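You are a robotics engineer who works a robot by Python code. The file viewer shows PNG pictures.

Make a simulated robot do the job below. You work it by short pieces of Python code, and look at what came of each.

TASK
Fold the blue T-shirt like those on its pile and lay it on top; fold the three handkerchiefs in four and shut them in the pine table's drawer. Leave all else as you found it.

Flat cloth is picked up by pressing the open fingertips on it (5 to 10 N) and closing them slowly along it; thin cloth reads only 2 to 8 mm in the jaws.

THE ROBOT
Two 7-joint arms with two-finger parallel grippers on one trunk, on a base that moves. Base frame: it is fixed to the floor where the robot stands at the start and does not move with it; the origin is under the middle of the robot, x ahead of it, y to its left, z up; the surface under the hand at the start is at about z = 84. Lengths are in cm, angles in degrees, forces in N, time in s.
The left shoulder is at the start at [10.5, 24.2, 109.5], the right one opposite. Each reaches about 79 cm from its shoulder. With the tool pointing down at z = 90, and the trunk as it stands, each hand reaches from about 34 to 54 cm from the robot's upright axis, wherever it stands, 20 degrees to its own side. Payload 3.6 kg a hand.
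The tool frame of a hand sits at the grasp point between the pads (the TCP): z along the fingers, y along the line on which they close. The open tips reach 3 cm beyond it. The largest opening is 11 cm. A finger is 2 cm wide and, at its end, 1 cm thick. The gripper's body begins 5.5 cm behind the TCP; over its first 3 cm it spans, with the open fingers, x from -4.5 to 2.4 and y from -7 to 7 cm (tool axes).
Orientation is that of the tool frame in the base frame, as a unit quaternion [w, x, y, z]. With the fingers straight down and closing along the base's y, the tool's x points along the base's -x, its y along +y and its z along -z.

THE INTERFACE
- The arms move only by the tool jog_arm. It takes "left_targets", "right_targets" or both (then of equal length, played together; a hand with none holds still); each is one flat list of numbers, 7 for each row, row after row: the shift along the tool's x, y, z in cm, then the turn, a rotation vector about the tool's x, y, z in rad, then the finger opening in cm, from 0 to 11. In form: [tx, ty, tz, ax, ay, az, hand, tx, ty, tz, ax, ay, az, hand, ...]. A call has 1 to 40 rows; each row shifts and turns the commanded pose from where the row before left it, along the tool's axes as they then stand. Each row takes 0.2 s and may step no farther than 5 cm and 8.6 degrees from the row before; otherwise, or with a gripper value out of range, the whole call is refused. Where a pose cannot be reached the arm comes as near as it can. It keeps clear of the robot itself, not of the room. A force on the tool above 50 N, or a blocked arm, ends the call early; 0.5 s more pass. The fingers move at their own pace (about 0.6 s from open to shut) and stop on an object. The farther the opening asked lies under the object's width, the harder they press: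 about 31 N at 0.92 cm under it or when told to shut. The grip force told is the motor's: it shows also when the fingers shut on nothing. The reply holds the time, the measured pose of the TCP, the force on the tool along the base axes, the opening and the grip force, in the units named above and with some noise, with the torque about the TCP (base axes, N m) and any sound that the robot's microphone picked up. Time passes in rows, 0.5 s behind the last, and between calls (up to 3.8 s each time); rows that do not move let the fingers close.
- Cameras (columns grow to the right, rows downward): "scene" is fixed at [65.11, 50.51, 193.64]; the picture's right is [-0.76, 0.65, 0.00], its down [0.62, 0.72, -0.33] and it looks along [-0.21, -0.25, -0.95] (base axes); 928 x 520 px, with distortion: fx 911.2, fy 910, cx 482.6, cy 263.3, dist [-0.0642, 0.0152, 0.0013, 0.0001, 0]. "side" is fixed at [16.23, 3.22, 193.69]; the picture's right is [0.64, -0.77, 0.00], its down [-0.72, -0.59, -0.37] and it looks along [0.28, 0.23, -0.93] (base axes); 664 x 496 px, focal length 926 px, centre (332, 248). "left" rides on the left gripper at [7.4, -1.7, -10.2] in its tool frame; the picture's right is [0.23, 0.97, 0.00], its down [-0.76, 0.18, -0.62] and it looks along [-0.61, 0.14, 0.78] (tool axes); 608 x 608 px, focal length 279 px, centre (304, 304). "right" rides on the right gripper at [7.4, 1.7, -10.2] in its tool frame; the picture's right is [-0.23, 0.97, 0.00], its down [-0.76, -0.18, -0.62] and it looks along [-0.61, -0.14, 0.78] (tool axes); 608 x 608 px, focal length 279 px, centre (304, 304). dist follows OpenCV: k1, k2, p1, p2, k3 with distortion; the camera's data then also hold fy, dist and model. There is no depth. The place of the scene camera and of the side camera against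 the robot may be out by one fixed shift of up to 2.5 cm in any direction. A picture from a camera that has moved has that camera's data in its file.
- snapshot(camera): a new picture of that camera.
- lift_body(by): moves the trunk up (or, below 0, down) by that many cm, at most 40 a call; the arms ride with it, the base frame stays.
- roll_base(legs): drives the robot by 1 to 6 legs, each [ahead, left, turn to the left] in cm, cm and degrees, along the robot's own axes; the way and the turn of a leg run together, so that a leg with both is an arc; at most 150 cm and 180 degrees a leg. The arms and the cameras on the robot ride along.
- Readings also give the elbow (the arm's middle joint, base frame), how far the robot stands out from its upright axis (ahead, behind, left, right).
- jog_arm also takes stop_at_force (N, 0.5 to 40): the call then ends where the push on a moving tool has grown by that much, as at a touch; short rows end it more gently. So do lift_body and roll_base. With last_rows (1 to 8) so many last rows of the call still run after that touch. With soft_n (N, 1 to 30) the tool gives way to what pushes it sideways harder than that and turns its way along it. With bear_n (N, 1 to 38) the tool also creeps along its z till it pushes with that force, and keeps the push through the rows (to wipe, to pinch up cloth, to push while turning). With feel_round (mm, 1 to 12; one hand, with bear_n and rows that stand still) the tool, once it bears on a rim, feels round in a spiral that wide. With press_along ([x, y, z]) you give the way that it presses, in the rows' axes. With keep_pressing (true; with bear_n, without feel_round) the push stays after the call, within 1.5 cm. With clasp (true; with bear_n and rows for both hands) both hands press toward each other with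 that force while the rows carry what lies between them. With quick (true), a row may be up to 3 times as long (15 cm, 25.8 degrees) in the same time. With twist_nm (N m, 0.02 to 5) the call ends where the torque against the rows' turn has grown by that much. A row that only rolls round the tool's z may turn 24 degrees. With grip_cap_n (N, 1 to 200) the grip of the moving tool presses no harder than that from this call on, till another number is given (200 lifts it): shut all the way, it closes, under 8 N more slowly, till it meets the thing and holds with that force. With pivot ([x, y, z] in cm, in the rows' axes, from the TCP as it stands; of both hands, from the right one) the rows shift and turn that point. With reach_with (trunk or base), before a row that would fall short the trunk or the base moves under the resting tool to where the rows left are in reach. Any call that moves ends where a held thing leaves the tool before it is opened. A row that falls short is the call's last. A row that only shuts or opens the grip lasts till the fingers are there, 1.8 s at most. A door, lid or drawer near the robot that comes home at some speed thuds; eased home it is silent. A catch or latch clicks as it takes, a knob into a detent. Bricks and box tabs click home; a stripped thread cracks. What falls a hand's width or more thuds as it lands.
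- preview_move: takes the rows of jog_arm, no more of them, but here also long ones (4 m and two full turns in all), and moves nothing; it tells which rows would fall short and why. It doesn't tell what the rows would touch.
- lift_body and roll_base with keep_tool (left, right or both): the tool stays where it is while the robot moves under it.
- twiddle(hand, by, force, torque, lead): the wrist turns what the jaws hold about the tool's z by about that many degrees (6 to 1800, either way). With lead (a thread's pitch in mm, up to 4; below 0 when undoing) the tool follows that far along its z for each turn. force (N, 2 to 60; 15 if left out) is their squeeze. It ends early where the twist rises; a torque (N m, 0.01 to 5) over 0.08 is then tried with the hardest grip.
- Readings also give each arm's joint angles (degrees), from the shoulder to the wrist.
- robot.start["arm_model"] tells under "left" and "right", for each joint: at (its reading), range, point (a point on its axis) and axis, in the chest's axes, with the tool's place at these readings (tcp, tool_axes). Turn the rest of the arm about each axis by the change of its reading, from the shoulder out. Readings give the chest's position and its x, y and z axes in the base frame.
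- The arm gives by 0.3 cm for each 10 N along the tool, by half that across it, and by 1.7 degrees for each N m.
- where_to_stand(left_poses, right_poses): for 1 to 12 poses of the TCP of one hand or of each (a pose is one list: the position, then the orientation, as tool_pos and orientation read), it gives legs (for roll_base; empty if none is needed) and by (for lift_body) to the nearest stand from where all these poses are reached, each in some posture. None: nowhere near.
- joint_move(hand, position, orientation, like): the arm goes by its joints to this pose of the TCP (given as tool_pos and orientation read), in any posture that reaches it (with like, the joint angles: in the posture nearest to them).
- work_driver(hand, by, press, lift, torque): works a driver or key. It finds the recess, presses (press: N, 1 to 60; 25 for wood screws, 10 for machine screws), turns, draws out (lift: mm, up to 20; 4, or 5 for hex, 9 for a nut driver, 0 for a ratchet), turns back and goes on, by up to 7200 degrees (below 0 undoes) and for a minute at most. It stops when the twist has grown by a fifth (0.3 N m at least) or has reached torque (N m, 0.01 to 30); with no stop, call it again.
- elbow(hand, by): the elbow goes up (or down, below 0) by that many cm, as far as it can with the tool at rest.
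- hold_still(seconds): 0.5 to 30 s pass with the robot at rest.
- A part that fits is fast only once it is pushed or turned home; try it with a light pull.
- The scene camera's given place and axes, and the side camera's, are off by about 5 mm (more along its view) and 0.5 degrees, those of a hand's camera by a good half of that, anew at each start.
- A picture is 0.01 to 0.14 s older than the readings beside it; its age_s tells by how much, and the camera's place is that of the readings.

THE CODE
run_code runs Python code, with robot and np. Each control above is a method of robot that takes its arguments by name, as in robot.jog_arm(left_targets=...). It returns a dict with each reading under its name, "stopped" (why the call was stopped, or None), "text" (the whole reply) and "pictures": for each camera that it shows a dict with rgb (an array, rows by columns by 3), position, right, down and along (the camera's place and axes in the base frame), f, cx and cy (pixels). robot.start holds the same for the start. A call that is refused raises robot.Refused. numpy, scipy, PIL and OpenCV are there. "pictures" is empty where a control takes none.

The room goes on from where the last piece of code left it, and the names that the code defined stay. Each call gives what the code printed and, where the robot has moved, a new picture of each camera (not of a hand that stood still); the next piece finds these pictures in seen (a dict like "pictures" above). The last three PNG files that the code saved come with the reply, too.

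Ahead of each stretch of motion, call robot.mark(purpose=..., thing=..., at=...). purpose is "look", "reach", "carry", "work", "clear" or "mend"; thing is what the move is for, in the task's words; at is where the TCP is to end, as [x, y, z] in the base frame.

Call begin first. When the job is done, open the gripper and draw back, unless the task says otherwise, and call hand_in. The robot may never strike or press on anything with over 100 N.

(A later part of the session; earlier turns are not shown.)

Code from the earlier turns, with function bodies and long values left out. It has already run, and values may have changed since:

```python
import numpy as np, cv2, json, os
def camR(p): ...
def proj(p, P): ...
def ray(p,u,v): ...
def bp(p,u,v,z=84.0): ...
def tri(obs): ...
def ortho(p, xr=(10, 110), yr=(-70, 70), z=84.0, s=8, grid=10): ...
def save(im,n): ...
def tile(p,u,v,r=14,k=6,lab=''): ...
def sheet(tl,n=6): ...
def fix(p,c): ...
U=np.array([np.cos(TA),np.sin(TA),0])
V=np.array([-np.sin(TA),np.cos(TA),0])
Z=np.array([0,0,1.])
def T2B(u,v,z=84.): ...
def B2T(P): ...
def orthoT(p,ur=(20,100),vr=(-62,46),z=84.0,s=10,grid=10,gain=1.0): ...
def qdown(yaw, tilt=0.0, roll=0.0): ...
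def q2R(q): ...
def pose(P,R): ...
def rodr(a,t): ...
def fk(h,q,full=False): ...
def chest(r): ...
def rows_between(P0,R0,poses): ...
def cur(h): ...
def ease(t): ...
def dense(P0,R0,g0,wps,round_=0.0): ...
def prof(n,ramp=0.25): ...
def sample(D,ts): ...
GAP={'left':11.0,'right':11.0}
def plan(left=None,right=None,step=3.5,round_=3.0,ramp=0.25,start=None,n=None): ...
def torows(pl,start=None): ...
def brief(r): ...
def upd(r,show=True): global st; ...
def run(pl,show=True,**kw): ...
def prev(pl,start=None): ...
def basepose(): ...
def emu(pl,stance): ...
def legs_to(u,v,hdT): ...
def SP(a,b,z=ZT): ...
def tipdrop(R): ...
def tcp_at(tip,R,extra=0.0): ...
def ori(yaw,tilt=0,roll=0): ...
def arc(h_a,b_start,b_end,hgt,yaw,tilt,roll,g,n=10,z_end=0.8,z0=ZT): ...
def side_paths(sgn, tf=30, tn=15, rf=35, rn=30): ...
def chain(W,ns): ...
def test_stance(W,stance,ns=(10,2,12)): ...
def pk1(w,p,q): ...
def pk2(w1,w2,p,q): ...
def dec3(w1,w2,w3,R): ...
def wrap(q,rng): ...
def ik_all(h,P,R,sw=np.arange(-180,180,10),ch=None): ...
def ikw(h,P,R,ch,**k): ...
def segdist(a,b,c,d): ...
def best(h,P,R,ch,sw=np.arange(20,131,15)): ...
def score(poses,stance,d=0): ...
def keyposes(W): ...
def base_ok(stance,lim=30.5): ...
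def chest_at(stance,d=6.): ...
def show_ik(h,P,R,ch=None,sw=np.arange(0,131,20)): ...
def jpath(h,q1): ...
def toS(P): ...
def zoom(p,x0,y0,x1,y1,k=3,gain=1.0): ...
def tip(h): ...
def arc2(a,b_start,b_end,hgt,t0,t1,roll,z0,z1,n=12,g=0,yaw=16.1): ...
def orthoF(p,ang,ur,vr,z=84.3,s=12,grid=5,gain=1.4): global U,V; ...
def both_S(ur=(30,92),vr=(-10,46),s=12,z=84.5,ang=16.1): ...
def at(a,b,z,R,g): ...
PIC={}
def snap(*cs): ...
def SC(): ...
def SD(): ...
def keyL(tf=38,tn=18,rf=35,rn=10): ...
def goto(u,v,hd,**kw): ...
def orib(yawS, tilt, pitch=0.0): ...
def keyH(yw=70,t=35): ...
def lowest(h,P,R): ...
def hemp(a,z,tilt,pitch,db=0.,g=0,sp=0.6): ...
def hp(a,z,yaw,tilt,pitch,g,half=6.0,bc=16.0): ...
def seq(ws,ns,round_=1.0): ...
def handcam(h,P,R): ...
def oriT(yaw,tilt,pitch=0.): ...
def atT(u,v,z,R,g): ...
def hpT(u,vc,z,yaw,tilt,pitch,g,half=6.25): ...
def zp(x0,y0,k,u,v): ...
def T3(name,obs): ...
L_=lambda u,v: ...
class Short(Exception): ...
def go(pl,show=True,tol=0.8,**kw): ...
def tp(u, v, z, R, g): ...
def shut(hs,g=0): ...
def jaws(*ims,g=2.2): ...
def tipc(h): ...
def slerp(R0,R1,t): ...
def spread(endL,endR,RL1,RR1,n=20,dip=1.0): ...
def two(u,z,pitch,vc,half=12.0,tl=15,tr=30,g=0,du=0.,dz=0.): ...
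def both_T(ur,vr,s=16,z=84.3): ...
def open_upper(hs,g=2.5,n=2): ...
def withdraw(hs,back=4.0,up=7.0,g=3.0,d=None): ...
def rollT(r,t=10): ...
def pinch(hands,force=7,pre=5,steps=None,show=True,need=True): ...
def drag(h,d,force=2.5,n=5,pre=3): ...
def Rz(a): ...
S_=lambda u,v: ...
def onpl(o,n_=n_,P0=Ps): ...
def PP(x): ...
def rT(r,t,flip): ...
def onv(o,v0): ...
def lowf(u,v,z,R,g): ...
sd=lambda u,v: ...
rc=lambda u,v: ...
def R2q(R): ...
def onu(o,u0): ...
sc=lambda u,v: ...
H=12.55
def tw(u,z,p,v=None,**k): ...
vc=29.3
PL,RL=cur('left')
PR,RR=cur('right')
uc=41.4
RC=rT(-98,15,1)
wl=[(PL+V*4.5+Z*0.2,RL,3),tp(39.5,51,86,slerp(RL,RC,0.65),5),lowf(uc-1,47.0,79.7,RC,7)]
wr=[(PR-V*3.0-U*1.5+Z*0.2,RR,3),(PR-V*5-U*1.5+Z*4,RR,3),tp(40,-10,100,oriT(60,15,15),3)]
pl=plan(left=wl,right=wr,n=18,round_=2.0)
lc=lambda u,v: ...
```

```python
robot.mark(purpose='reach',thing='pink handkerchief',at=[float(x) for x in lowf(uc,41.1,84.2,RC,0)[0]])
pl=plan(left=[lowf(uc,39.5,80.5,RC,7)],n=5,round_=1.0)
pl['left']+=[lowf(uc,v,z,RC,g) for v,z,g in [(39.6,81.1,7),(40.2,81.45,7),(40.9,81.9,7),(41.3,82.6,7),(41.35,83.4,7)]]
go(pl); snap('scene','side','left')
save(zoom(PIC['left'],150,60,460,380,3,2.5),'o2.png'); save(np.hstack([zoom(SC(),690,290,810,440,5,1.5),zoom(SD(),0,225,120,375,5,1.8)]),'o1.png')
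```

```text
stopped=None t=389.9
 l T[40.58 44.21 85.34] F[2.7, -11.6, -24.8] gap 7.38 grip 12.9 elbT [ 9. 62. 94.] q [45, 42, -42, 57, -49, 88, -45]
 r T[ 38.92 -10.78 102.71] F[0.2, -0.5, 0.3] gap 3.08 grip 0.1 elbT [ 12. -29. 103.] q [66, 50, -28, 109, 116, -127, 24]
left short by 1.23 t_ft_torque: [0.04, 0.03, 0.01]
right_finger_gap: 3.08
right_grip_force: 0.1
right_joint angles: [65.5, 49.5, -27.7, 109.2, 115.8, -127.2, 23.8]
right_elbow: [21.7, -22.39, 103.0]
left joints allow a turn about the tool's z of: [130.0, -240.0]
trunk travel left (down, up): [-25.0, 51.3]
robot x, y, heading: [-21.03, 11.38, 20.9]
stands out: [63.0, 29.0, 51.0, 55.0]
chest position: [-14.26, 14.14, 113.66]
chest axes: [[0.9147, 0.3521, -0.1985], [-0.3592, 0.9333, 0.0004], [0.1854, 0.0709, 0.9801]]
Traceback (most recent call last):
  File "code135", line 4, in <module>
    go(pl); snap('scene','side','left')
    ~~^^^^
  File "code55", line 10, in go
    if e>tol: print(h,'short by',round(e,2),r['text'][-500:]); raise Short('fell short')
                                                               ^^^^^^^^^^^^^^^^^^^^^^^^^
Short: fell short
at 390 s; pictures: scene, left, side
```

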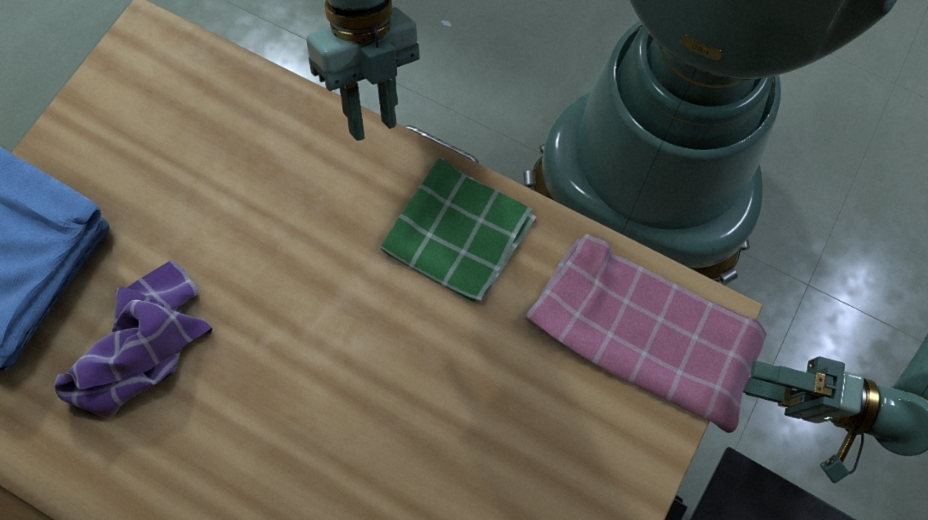

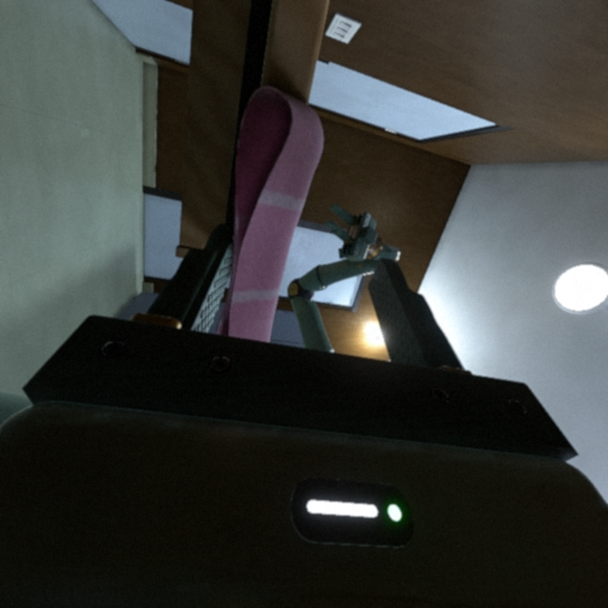

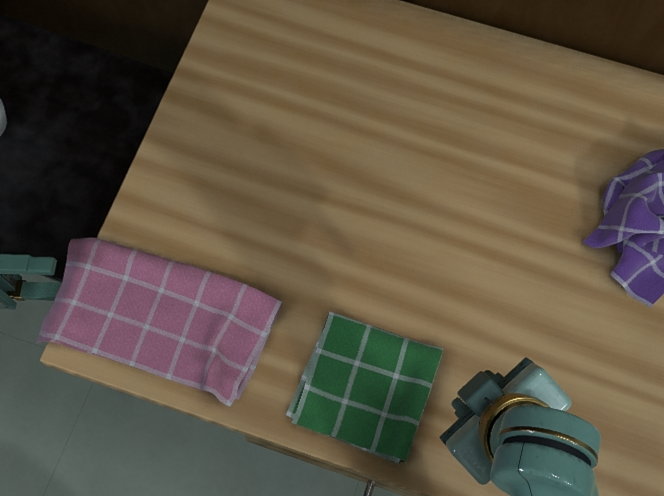

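```python
robot.mark(purpose='mend',thing='pink handkerchief',at=[float(x) for x in lowf(uc,41.6,81.9,RC,7)[0]])
R=RC; rows=[]
for dv,dz in [(0,-0.9),(0.0,-0.7),(0.3,0.0),(0,0)]:
    s=R.T@(V*dv+Z*dz); rows+=[float(s[0]),float(s[1]),float(s[2]),0,0,0,7]
r=upd(robot.jog_arm(left_targets=rows)); GAP['left']=7
P,R=cur('left'); y=R[:,1]*np.sign(R[2,1]); print('lower tip',B2T(P+3*R[:,2]-y*r['left_finger_gap']/2))
snap('scene','side','left')
save(zoom(PIC['left'],150,60,460,380,3,2.5),'o2.png'); save(np.hstack([zoom(SC(),690,290,810,440,5,1.5),zoom(SD(),0,225,120,375,5,1.8)]),'o1.png')
```

```text
stopped=None t=391.1
 l T[40.64 44.99 84.85] F[-2.4, -1.5, -1.0] gap 6.99 grip 0.1 elbT [ 9. 61. 94.] q [46, 40, -43, 52, -49, 93, -49]
 r T[ 38.7  -10.67 102.7 ] F[0.6, -0.4, 0.0] gap 3.08 grip 0.0 elbT [ 12. -29. 103.] q [65, 50, -28, 109, 116, -127, 24]
lower tip [41.4187938  41.64070148 81.7893443 ]
at 391 s; pictures: scene, left, side, o2.png, o1.png
```

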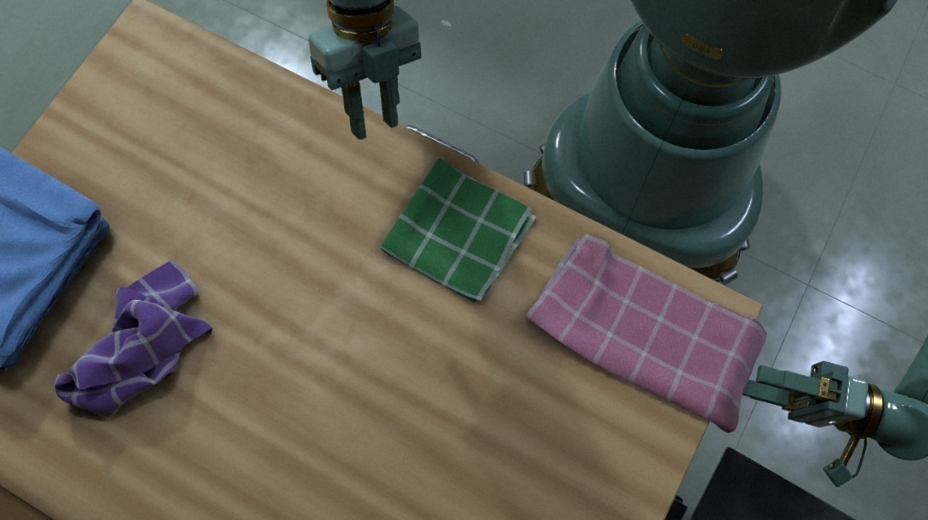

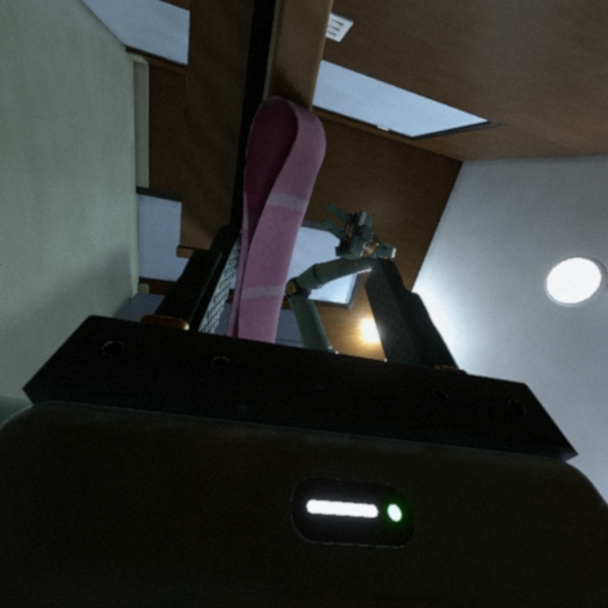

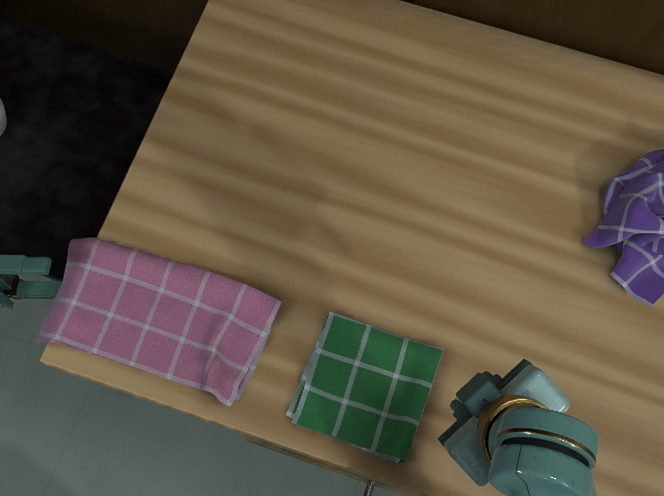

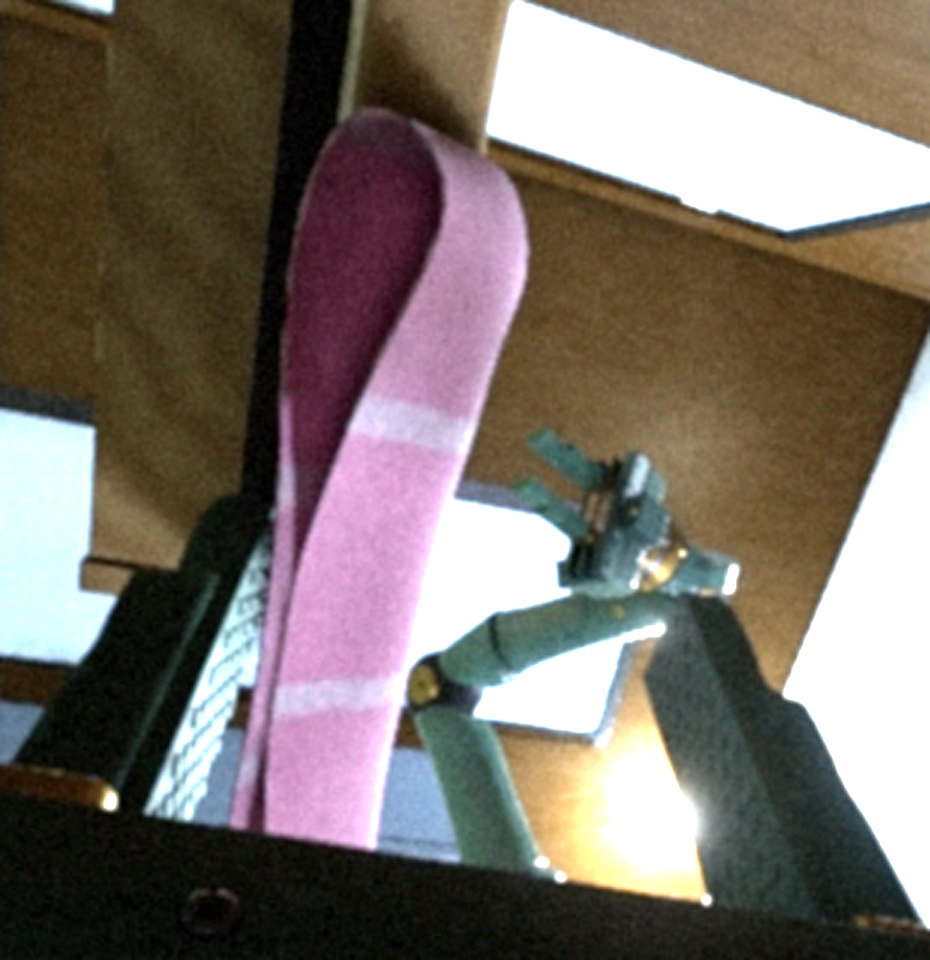

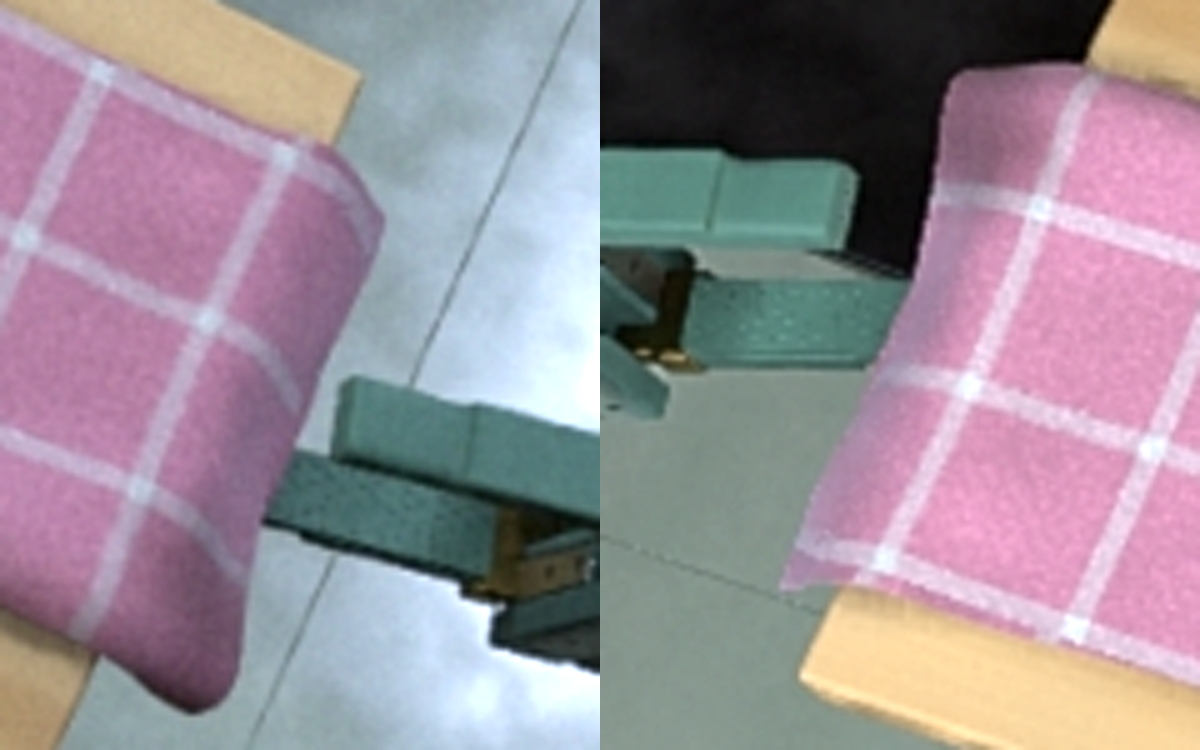

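```python
robot.mark(purpose='reach',thing='pink handkerchief',at=[float(x) for x in lowf(uc,41.3,84.2,RC,0)[0]])
pl={'left':[lowf(uc,v,z,rT(r_,15,1),g) for v,z,r_,g in [(41.65,82.6,-98,7),(41.6,83.4,-98,7),(41.45,84.1,-96,6)]]}
go(pl,stop_at_force=4); snap('scene','side','left')
save(zoom(PIC['left'],150,60,460,380,3,2.5),'o2.png'); save(np.hstack([zoom(SC(),690,290,810,440,5,1.5),zoom(SD(),0,225,120,375,5,1.8)]),'o1.png')
```

```text
stopped=None t=392.5
 l T[40.58 44.69 86.78] F[-2.5, -1.3, -1.2] gap 5.98 grip 0.1 elbT [ 8. 63. 94.] q [45, 43, -42, 60, -48, 87, -43]
 r T[ 38.7  -10.69 102.7 ] F[0.4, -0.2, 0.0] gap 3.08 grip 0.1 elbT [ 12. -29. 103.] q [65, 50, -28, 109, 116, -127, 24]
at 393 s; pictures: scene, left, side, o2.png, o1.png
```

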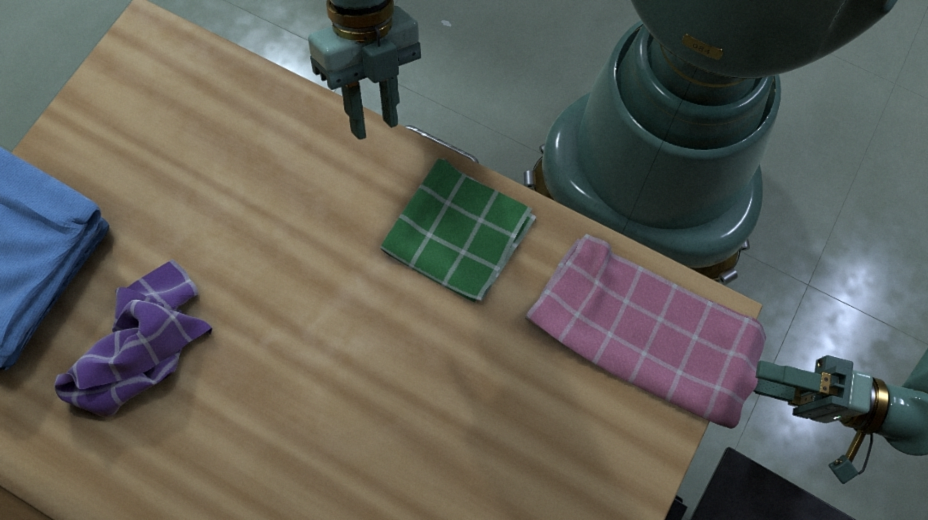

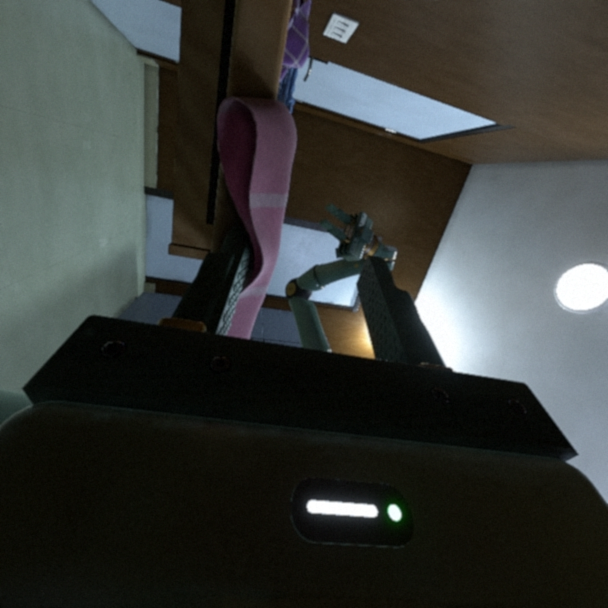

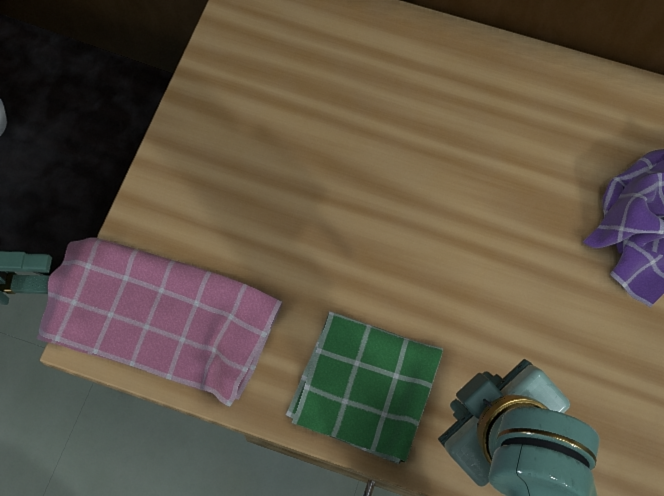

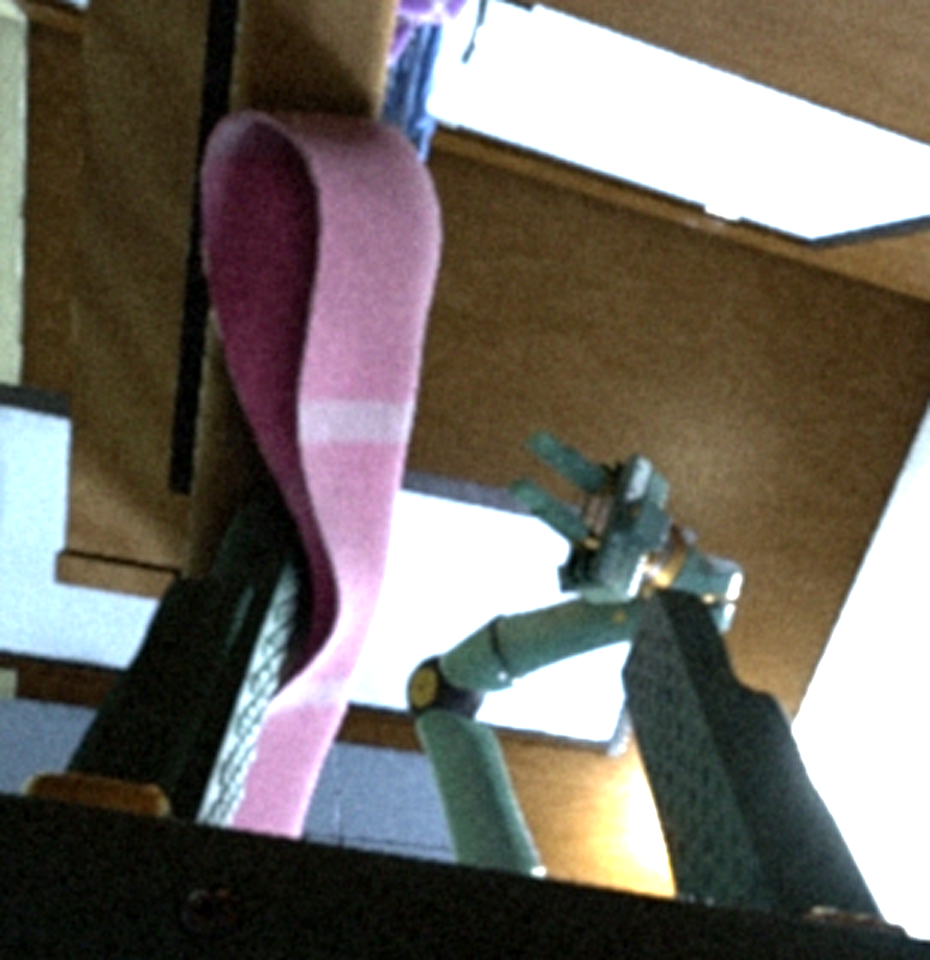

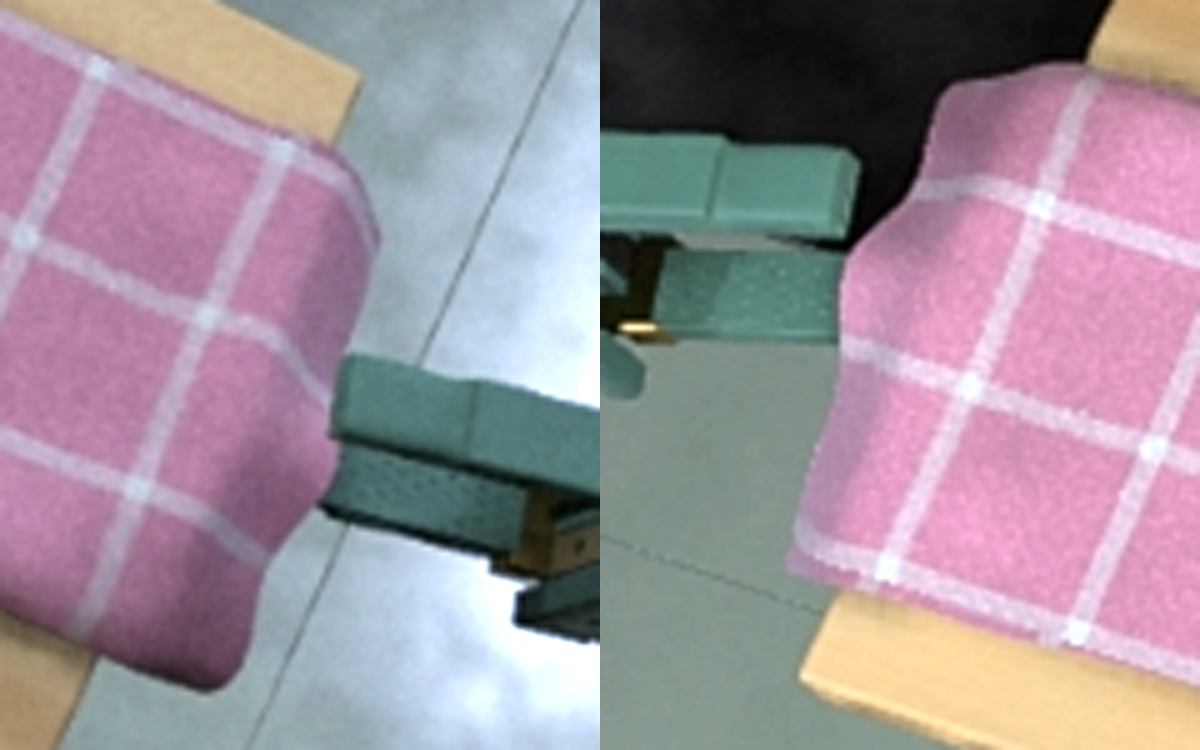

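```python
pl={'left':[lowf(uc,v,z,rT(r_,15,1),g) for v,z,r_,g in [(41.35,84.3,-94,4.3),(41.25,84.4,-92,2.7),(41.2,84.5,-90,1.2)]]}
go(pl,show=False); r=shut(['left'])
if r['left_finger_gap']<0.08: raise Short('empty')
snap('scene','side','left')
save(zoom(PIC['left'],150,60,460,380,3,2.5),'o2.png'); save(np.hstack([zoom(SC(),690,290,810,440,5,1.5),zoom(SD(),0,225,120,375,5,1.8)]),'o1.png')
print(B2T(tipc('left')))
```

```text
stopped=None t=398.8
 l T[40.67 44.04 85.07] F[-2.4, -1.5, -1.1] gap 0.25 grip 5.0 elbT [ 8. 63. 95.] q [46, 44, -44, 61, -51, 83, -42]
 r T[ 38.7  -10.69 102.72] F[0.4, -0.2, -0.1] gap 3.08 grip 0.1 elbT [ 12. -29. 103.] q [65, 50, -28, 109, 116, -127, 24]
[41.44244441 41.13981777 85.07807569]
at 399 s; pictures: scene, left, side, o2.png, o1.png
```

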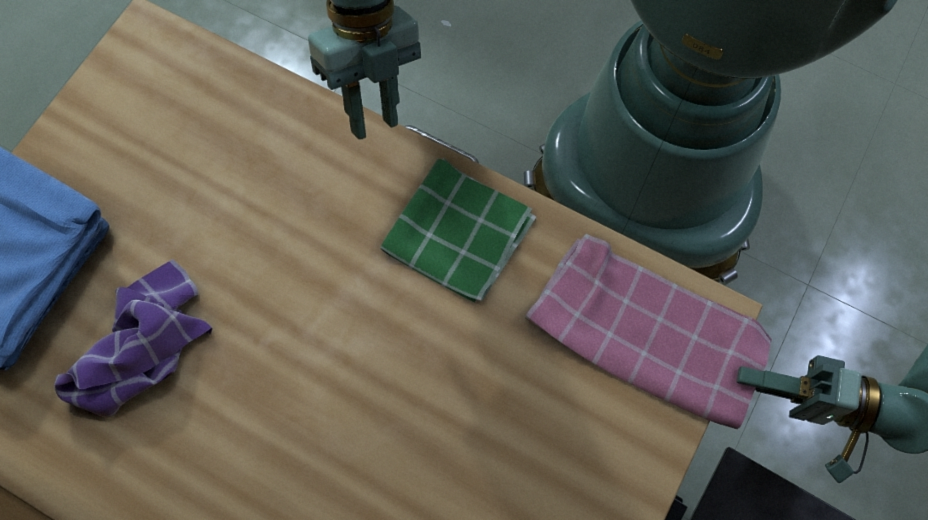

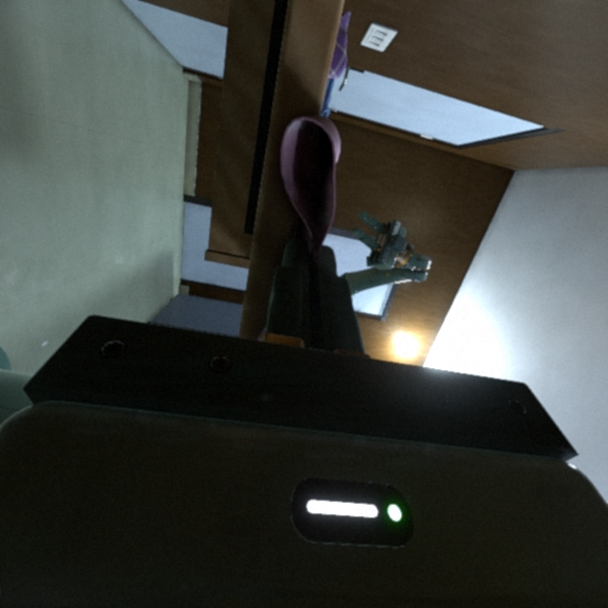

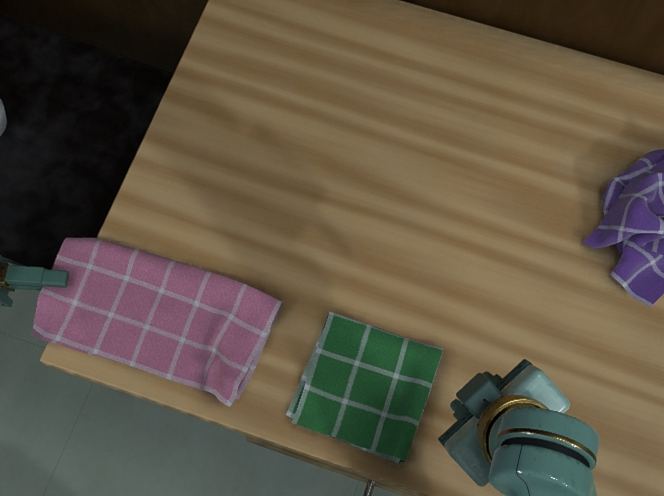

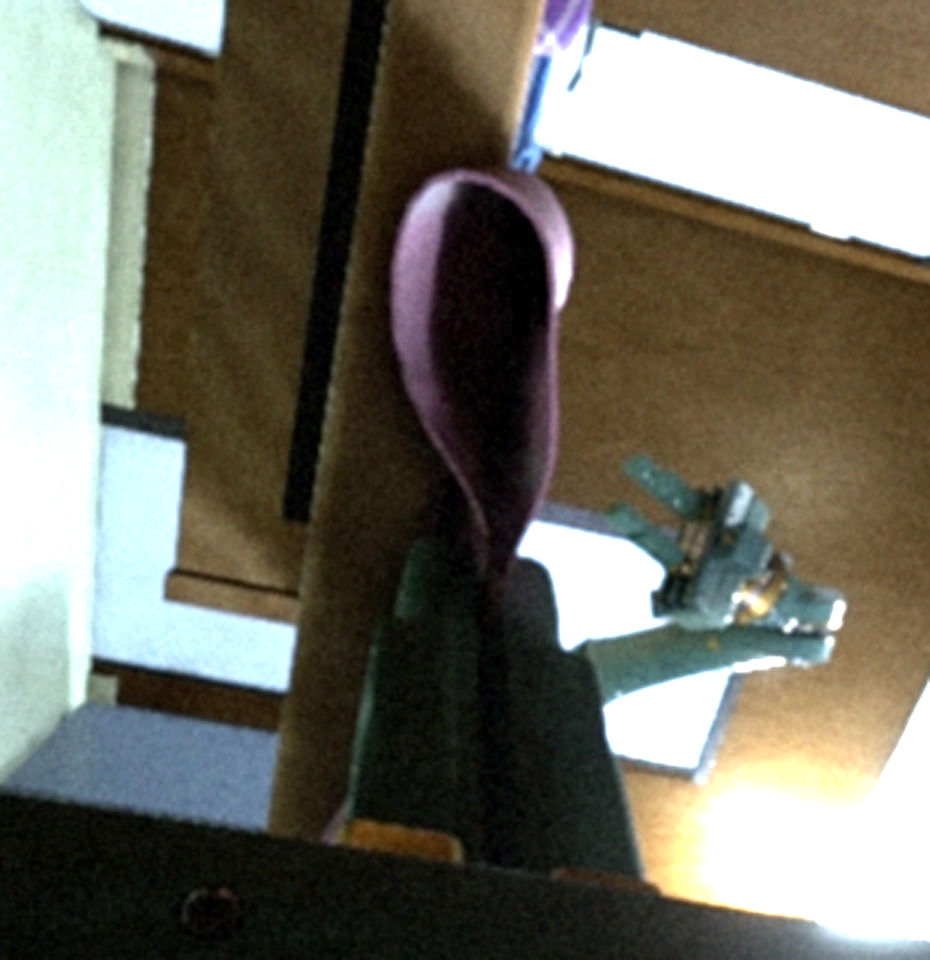

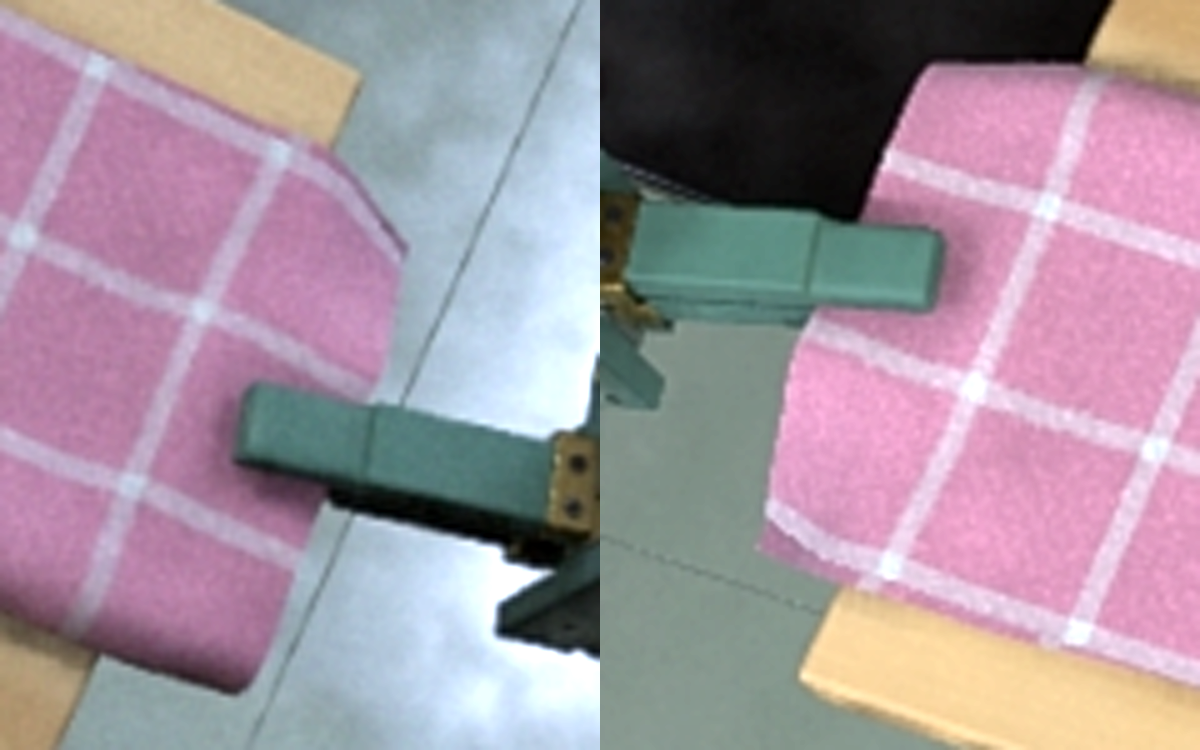

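```python
robot.mark(purpose='work',thing='pink handkerchief',at=[float(x) for x in T2B(uc,-40,95)])
w=[tp(uc,40,89,rT(-75,15,1),0),tp(uc,35,100,rT(-42,15,1),0),tp(uc,32,114,rT(-5,15,1),0)]
r=go(plan(left=w,n=14))
if r['left_finger_gap']<0.08: raise Short('empty')
r=upd(robot.roll_base(legs=[[0,-48,0]])); print(B2T(basepose()[0]),basepose()[1]-20.8, B2T(tipc('left')))
snap('scene','side','left','right')
```

```text
stopped=None t=402.1
 l T[ 40.65  32.15 116.89] F[-0.9, -0.1, -0.9] gap 0.25 grip 5.1 elbT [ 19.  55. 126.] q [127, 29, -87, 84, -118, 116, 18]
 r T[ 38.71 -10.69 102.71] F[0.4, -0.5, 0.6] gap 3.08 grip 0.1 elbT [ 12. -29. 103.] q [65, 50, -28, 109, 116, -127, 24]
stopped=None t=405.6
 l T[ 40.91 -16.21 116.89] F[-0.7, 0.0, -1.0] gap 0.25 grip 5.3 elbT [ 19.   7. 126.] q [127, 29, -87, 84, -118, 116, 18]
 r T[ 39.17 -59.04 102.74] F[0.4, -0.1, 0.2] gap 3.08 grip 0.0 elbT [ 13. -77. 103.] q [65, 50, -28, 109, 116, -127, 24]
[-15.30595084 -30.04276733   0.        ] 0.5 [ 41.69384983 -16.45177083 114.00439799]
at 407 s; pictures: scene, right, left, side
```

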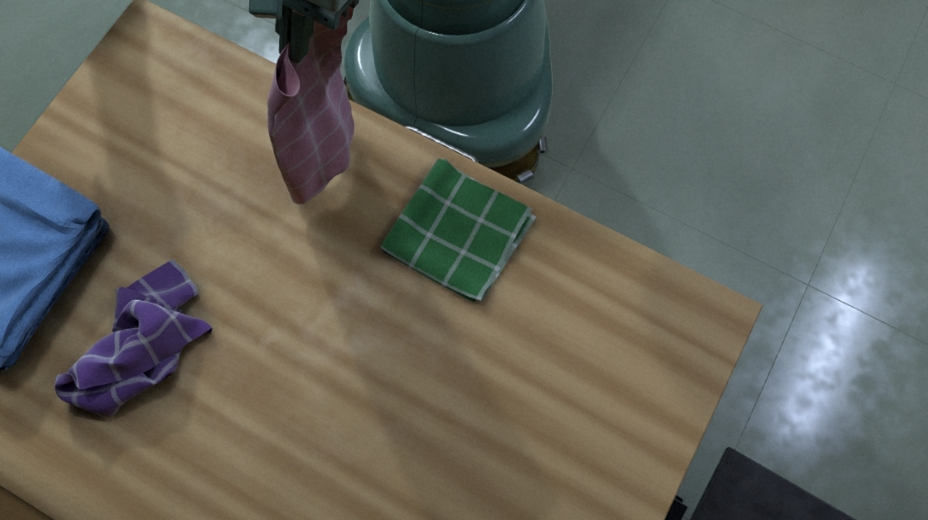

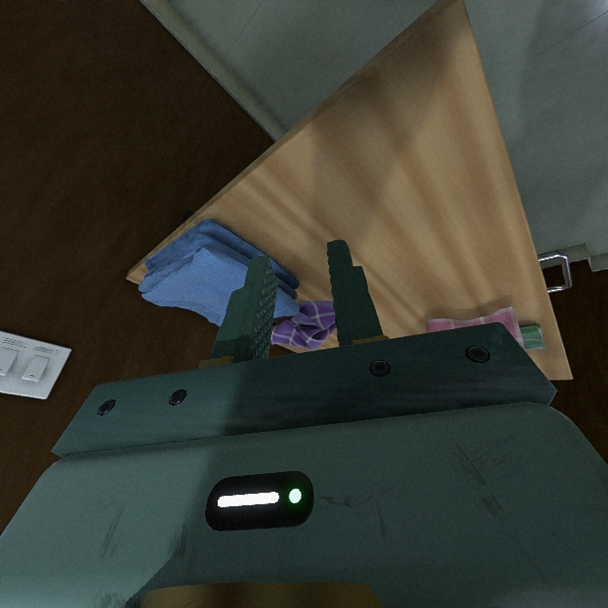

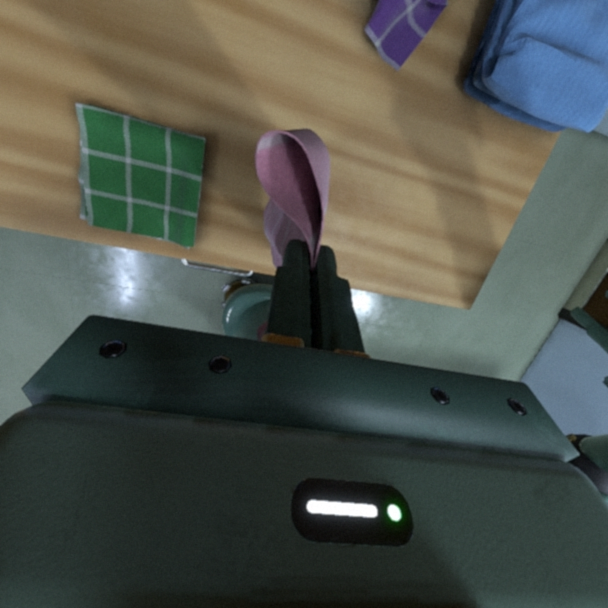

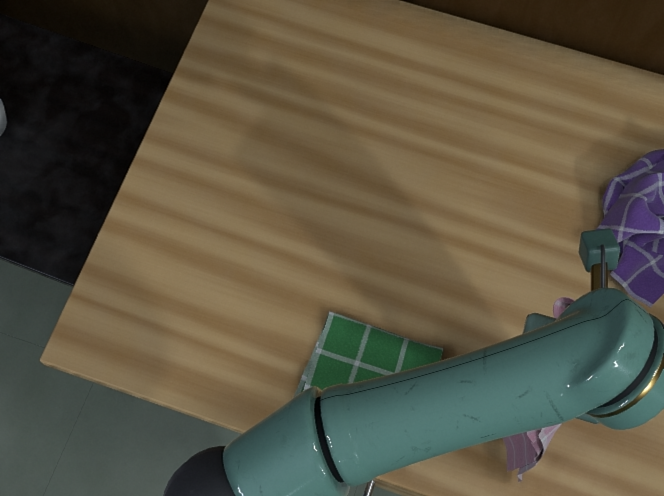

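```python
snap('scene','side','left','right')
save(np.hstack([zoom(SC(),245,0,375,215,4,1.8),zoom(SD(),470,281,600,496,4,1.5)]),'o1.png'); save(zoom(PIC['right'],410,280,560,360,6,1.8),'o2.png')
```

```text
at 407 s; pictures: o1.png, o2.png
```

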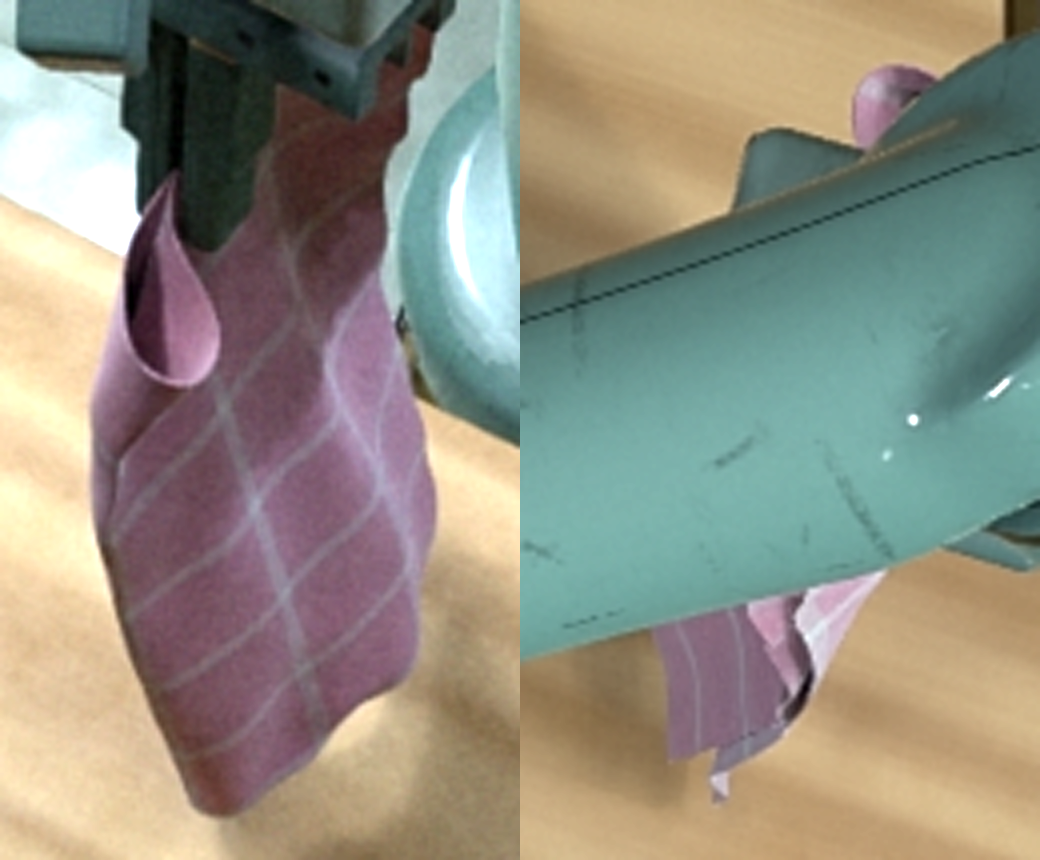

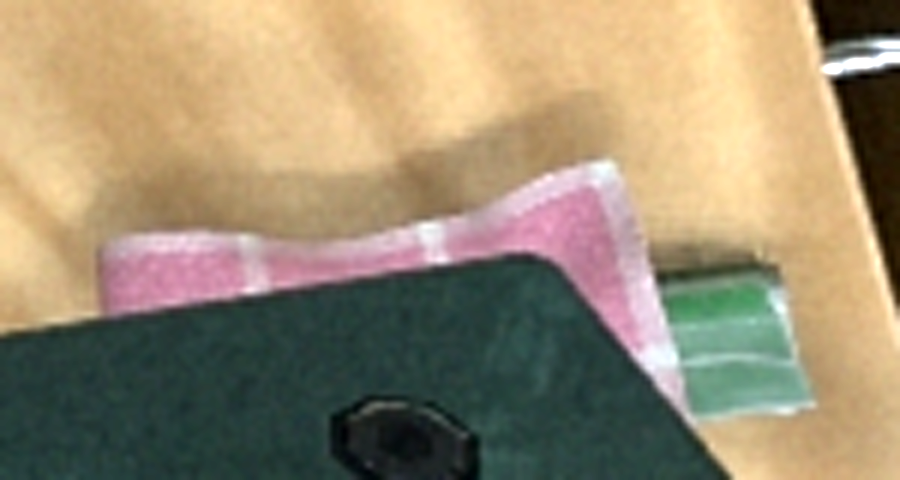

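```python
w=[tp(uc,-19,111.2,rT(0,15,1),0),tp(uc,-25,107.5,rT(0,15,1),0),tp(uc,-33.5,99,rT(3,15,1),0),tp(uc,-41,92.5,rT(3,15,1),0)]
pl=plan(left=w,n=15); go(pl); snap('scene','side','left'); both_T((26,56),(-48,-4),14)
```

```text
stopped=None t=410.7
 l T[ 40.63 -41.27  95.43] F[-0.4, 0.2, -0.7] gap 0.25 grip 5.3 elbT [ 23. -16. 115.] q [105, -14, -96, 57, -130, 102, 39]
 r T[ 39.16 -59.13 102.71] F[0.7, -0.5, 0.5] gap 3.08 grip 0.2 elbT [ 13. -77. 103.] q [65, 50, -28, 109, 116, -127, 24]
at 411 s; pictures: scene, left, side, o1.png
```

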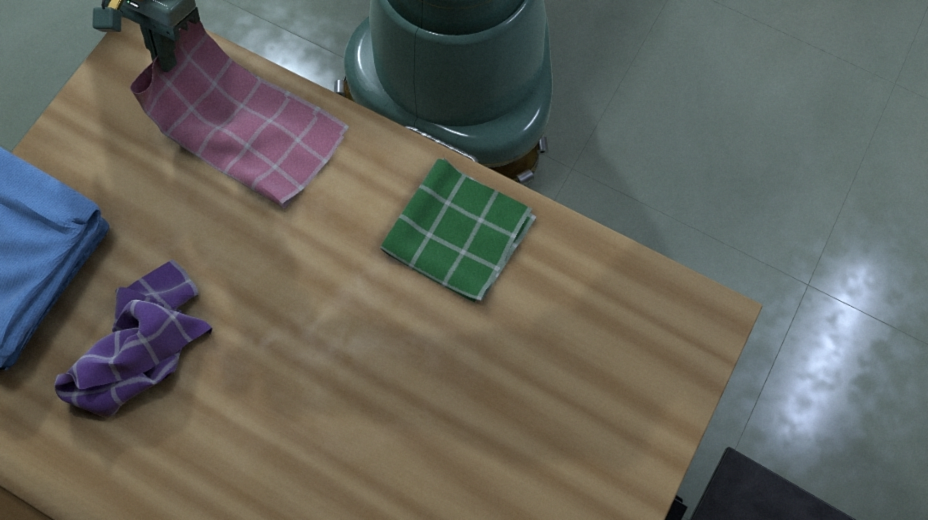

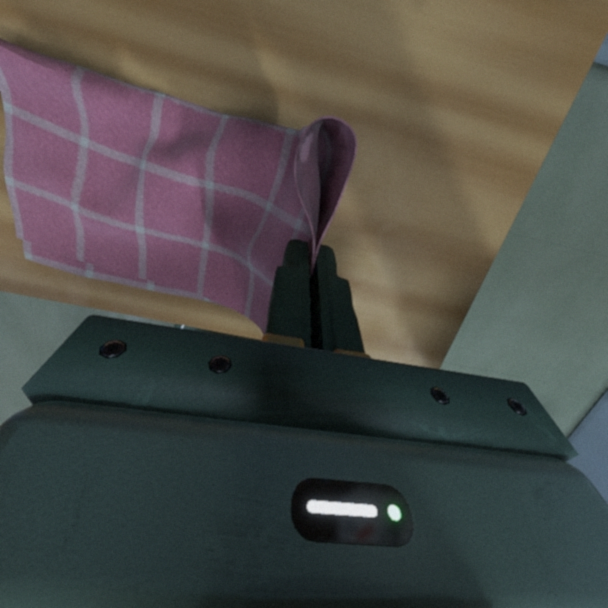

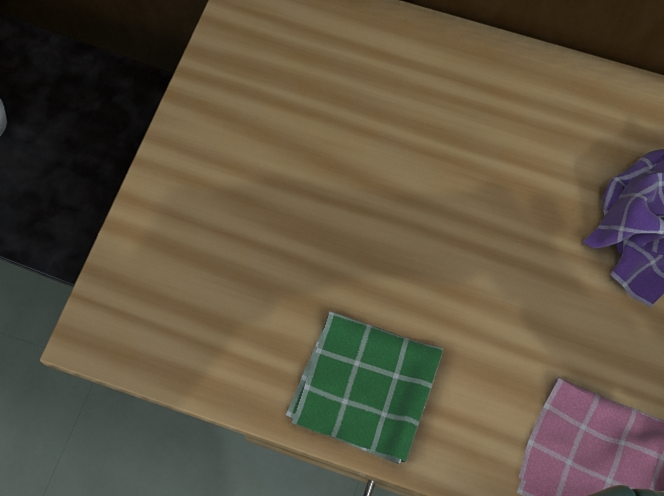

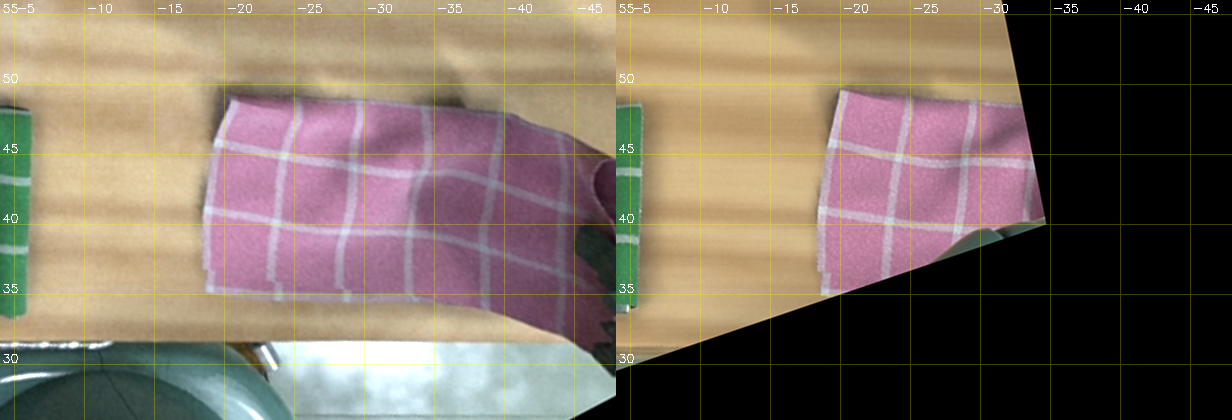

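```python
robot.mark(purpose='work',thing='pink handkerchief',at=[float(x) for x in T2B(41.3,-19.5,88)])
RE=Rz(-4)@rT(-50,15,1)
w=[tp(uc,-36.5,94.3,rT(-10,15,1),0),tp(41.7,-28,92,Rz(-2)@rT(-35,15,1),0),tp(42.0,-21.7,86.8,RE,0)]
go(plan(left=w,n=12)); snap('scene','side','left'); both_T((26,56),(-42,-9),18)
```

```text
stopped=None t=413.9
 l T[ 41.36 -19.38  88.66] F[-2.4, -1.3, -1.1] gap 0.25 grip 5.6 elbT [ 14.  13. 100.] q [65, 41, -61, 93, -101, 60, 20]
 r T[ 39.15 -59.11 102.72] F[0.2, -0.4, 0.4] gap 3.08 grip 0.1 elbT [ 13. -77. 103.] q [65, 50, -28, 109, 116, -127, 24]
at 414 s; pictures: scene, left, side, o1.png
```

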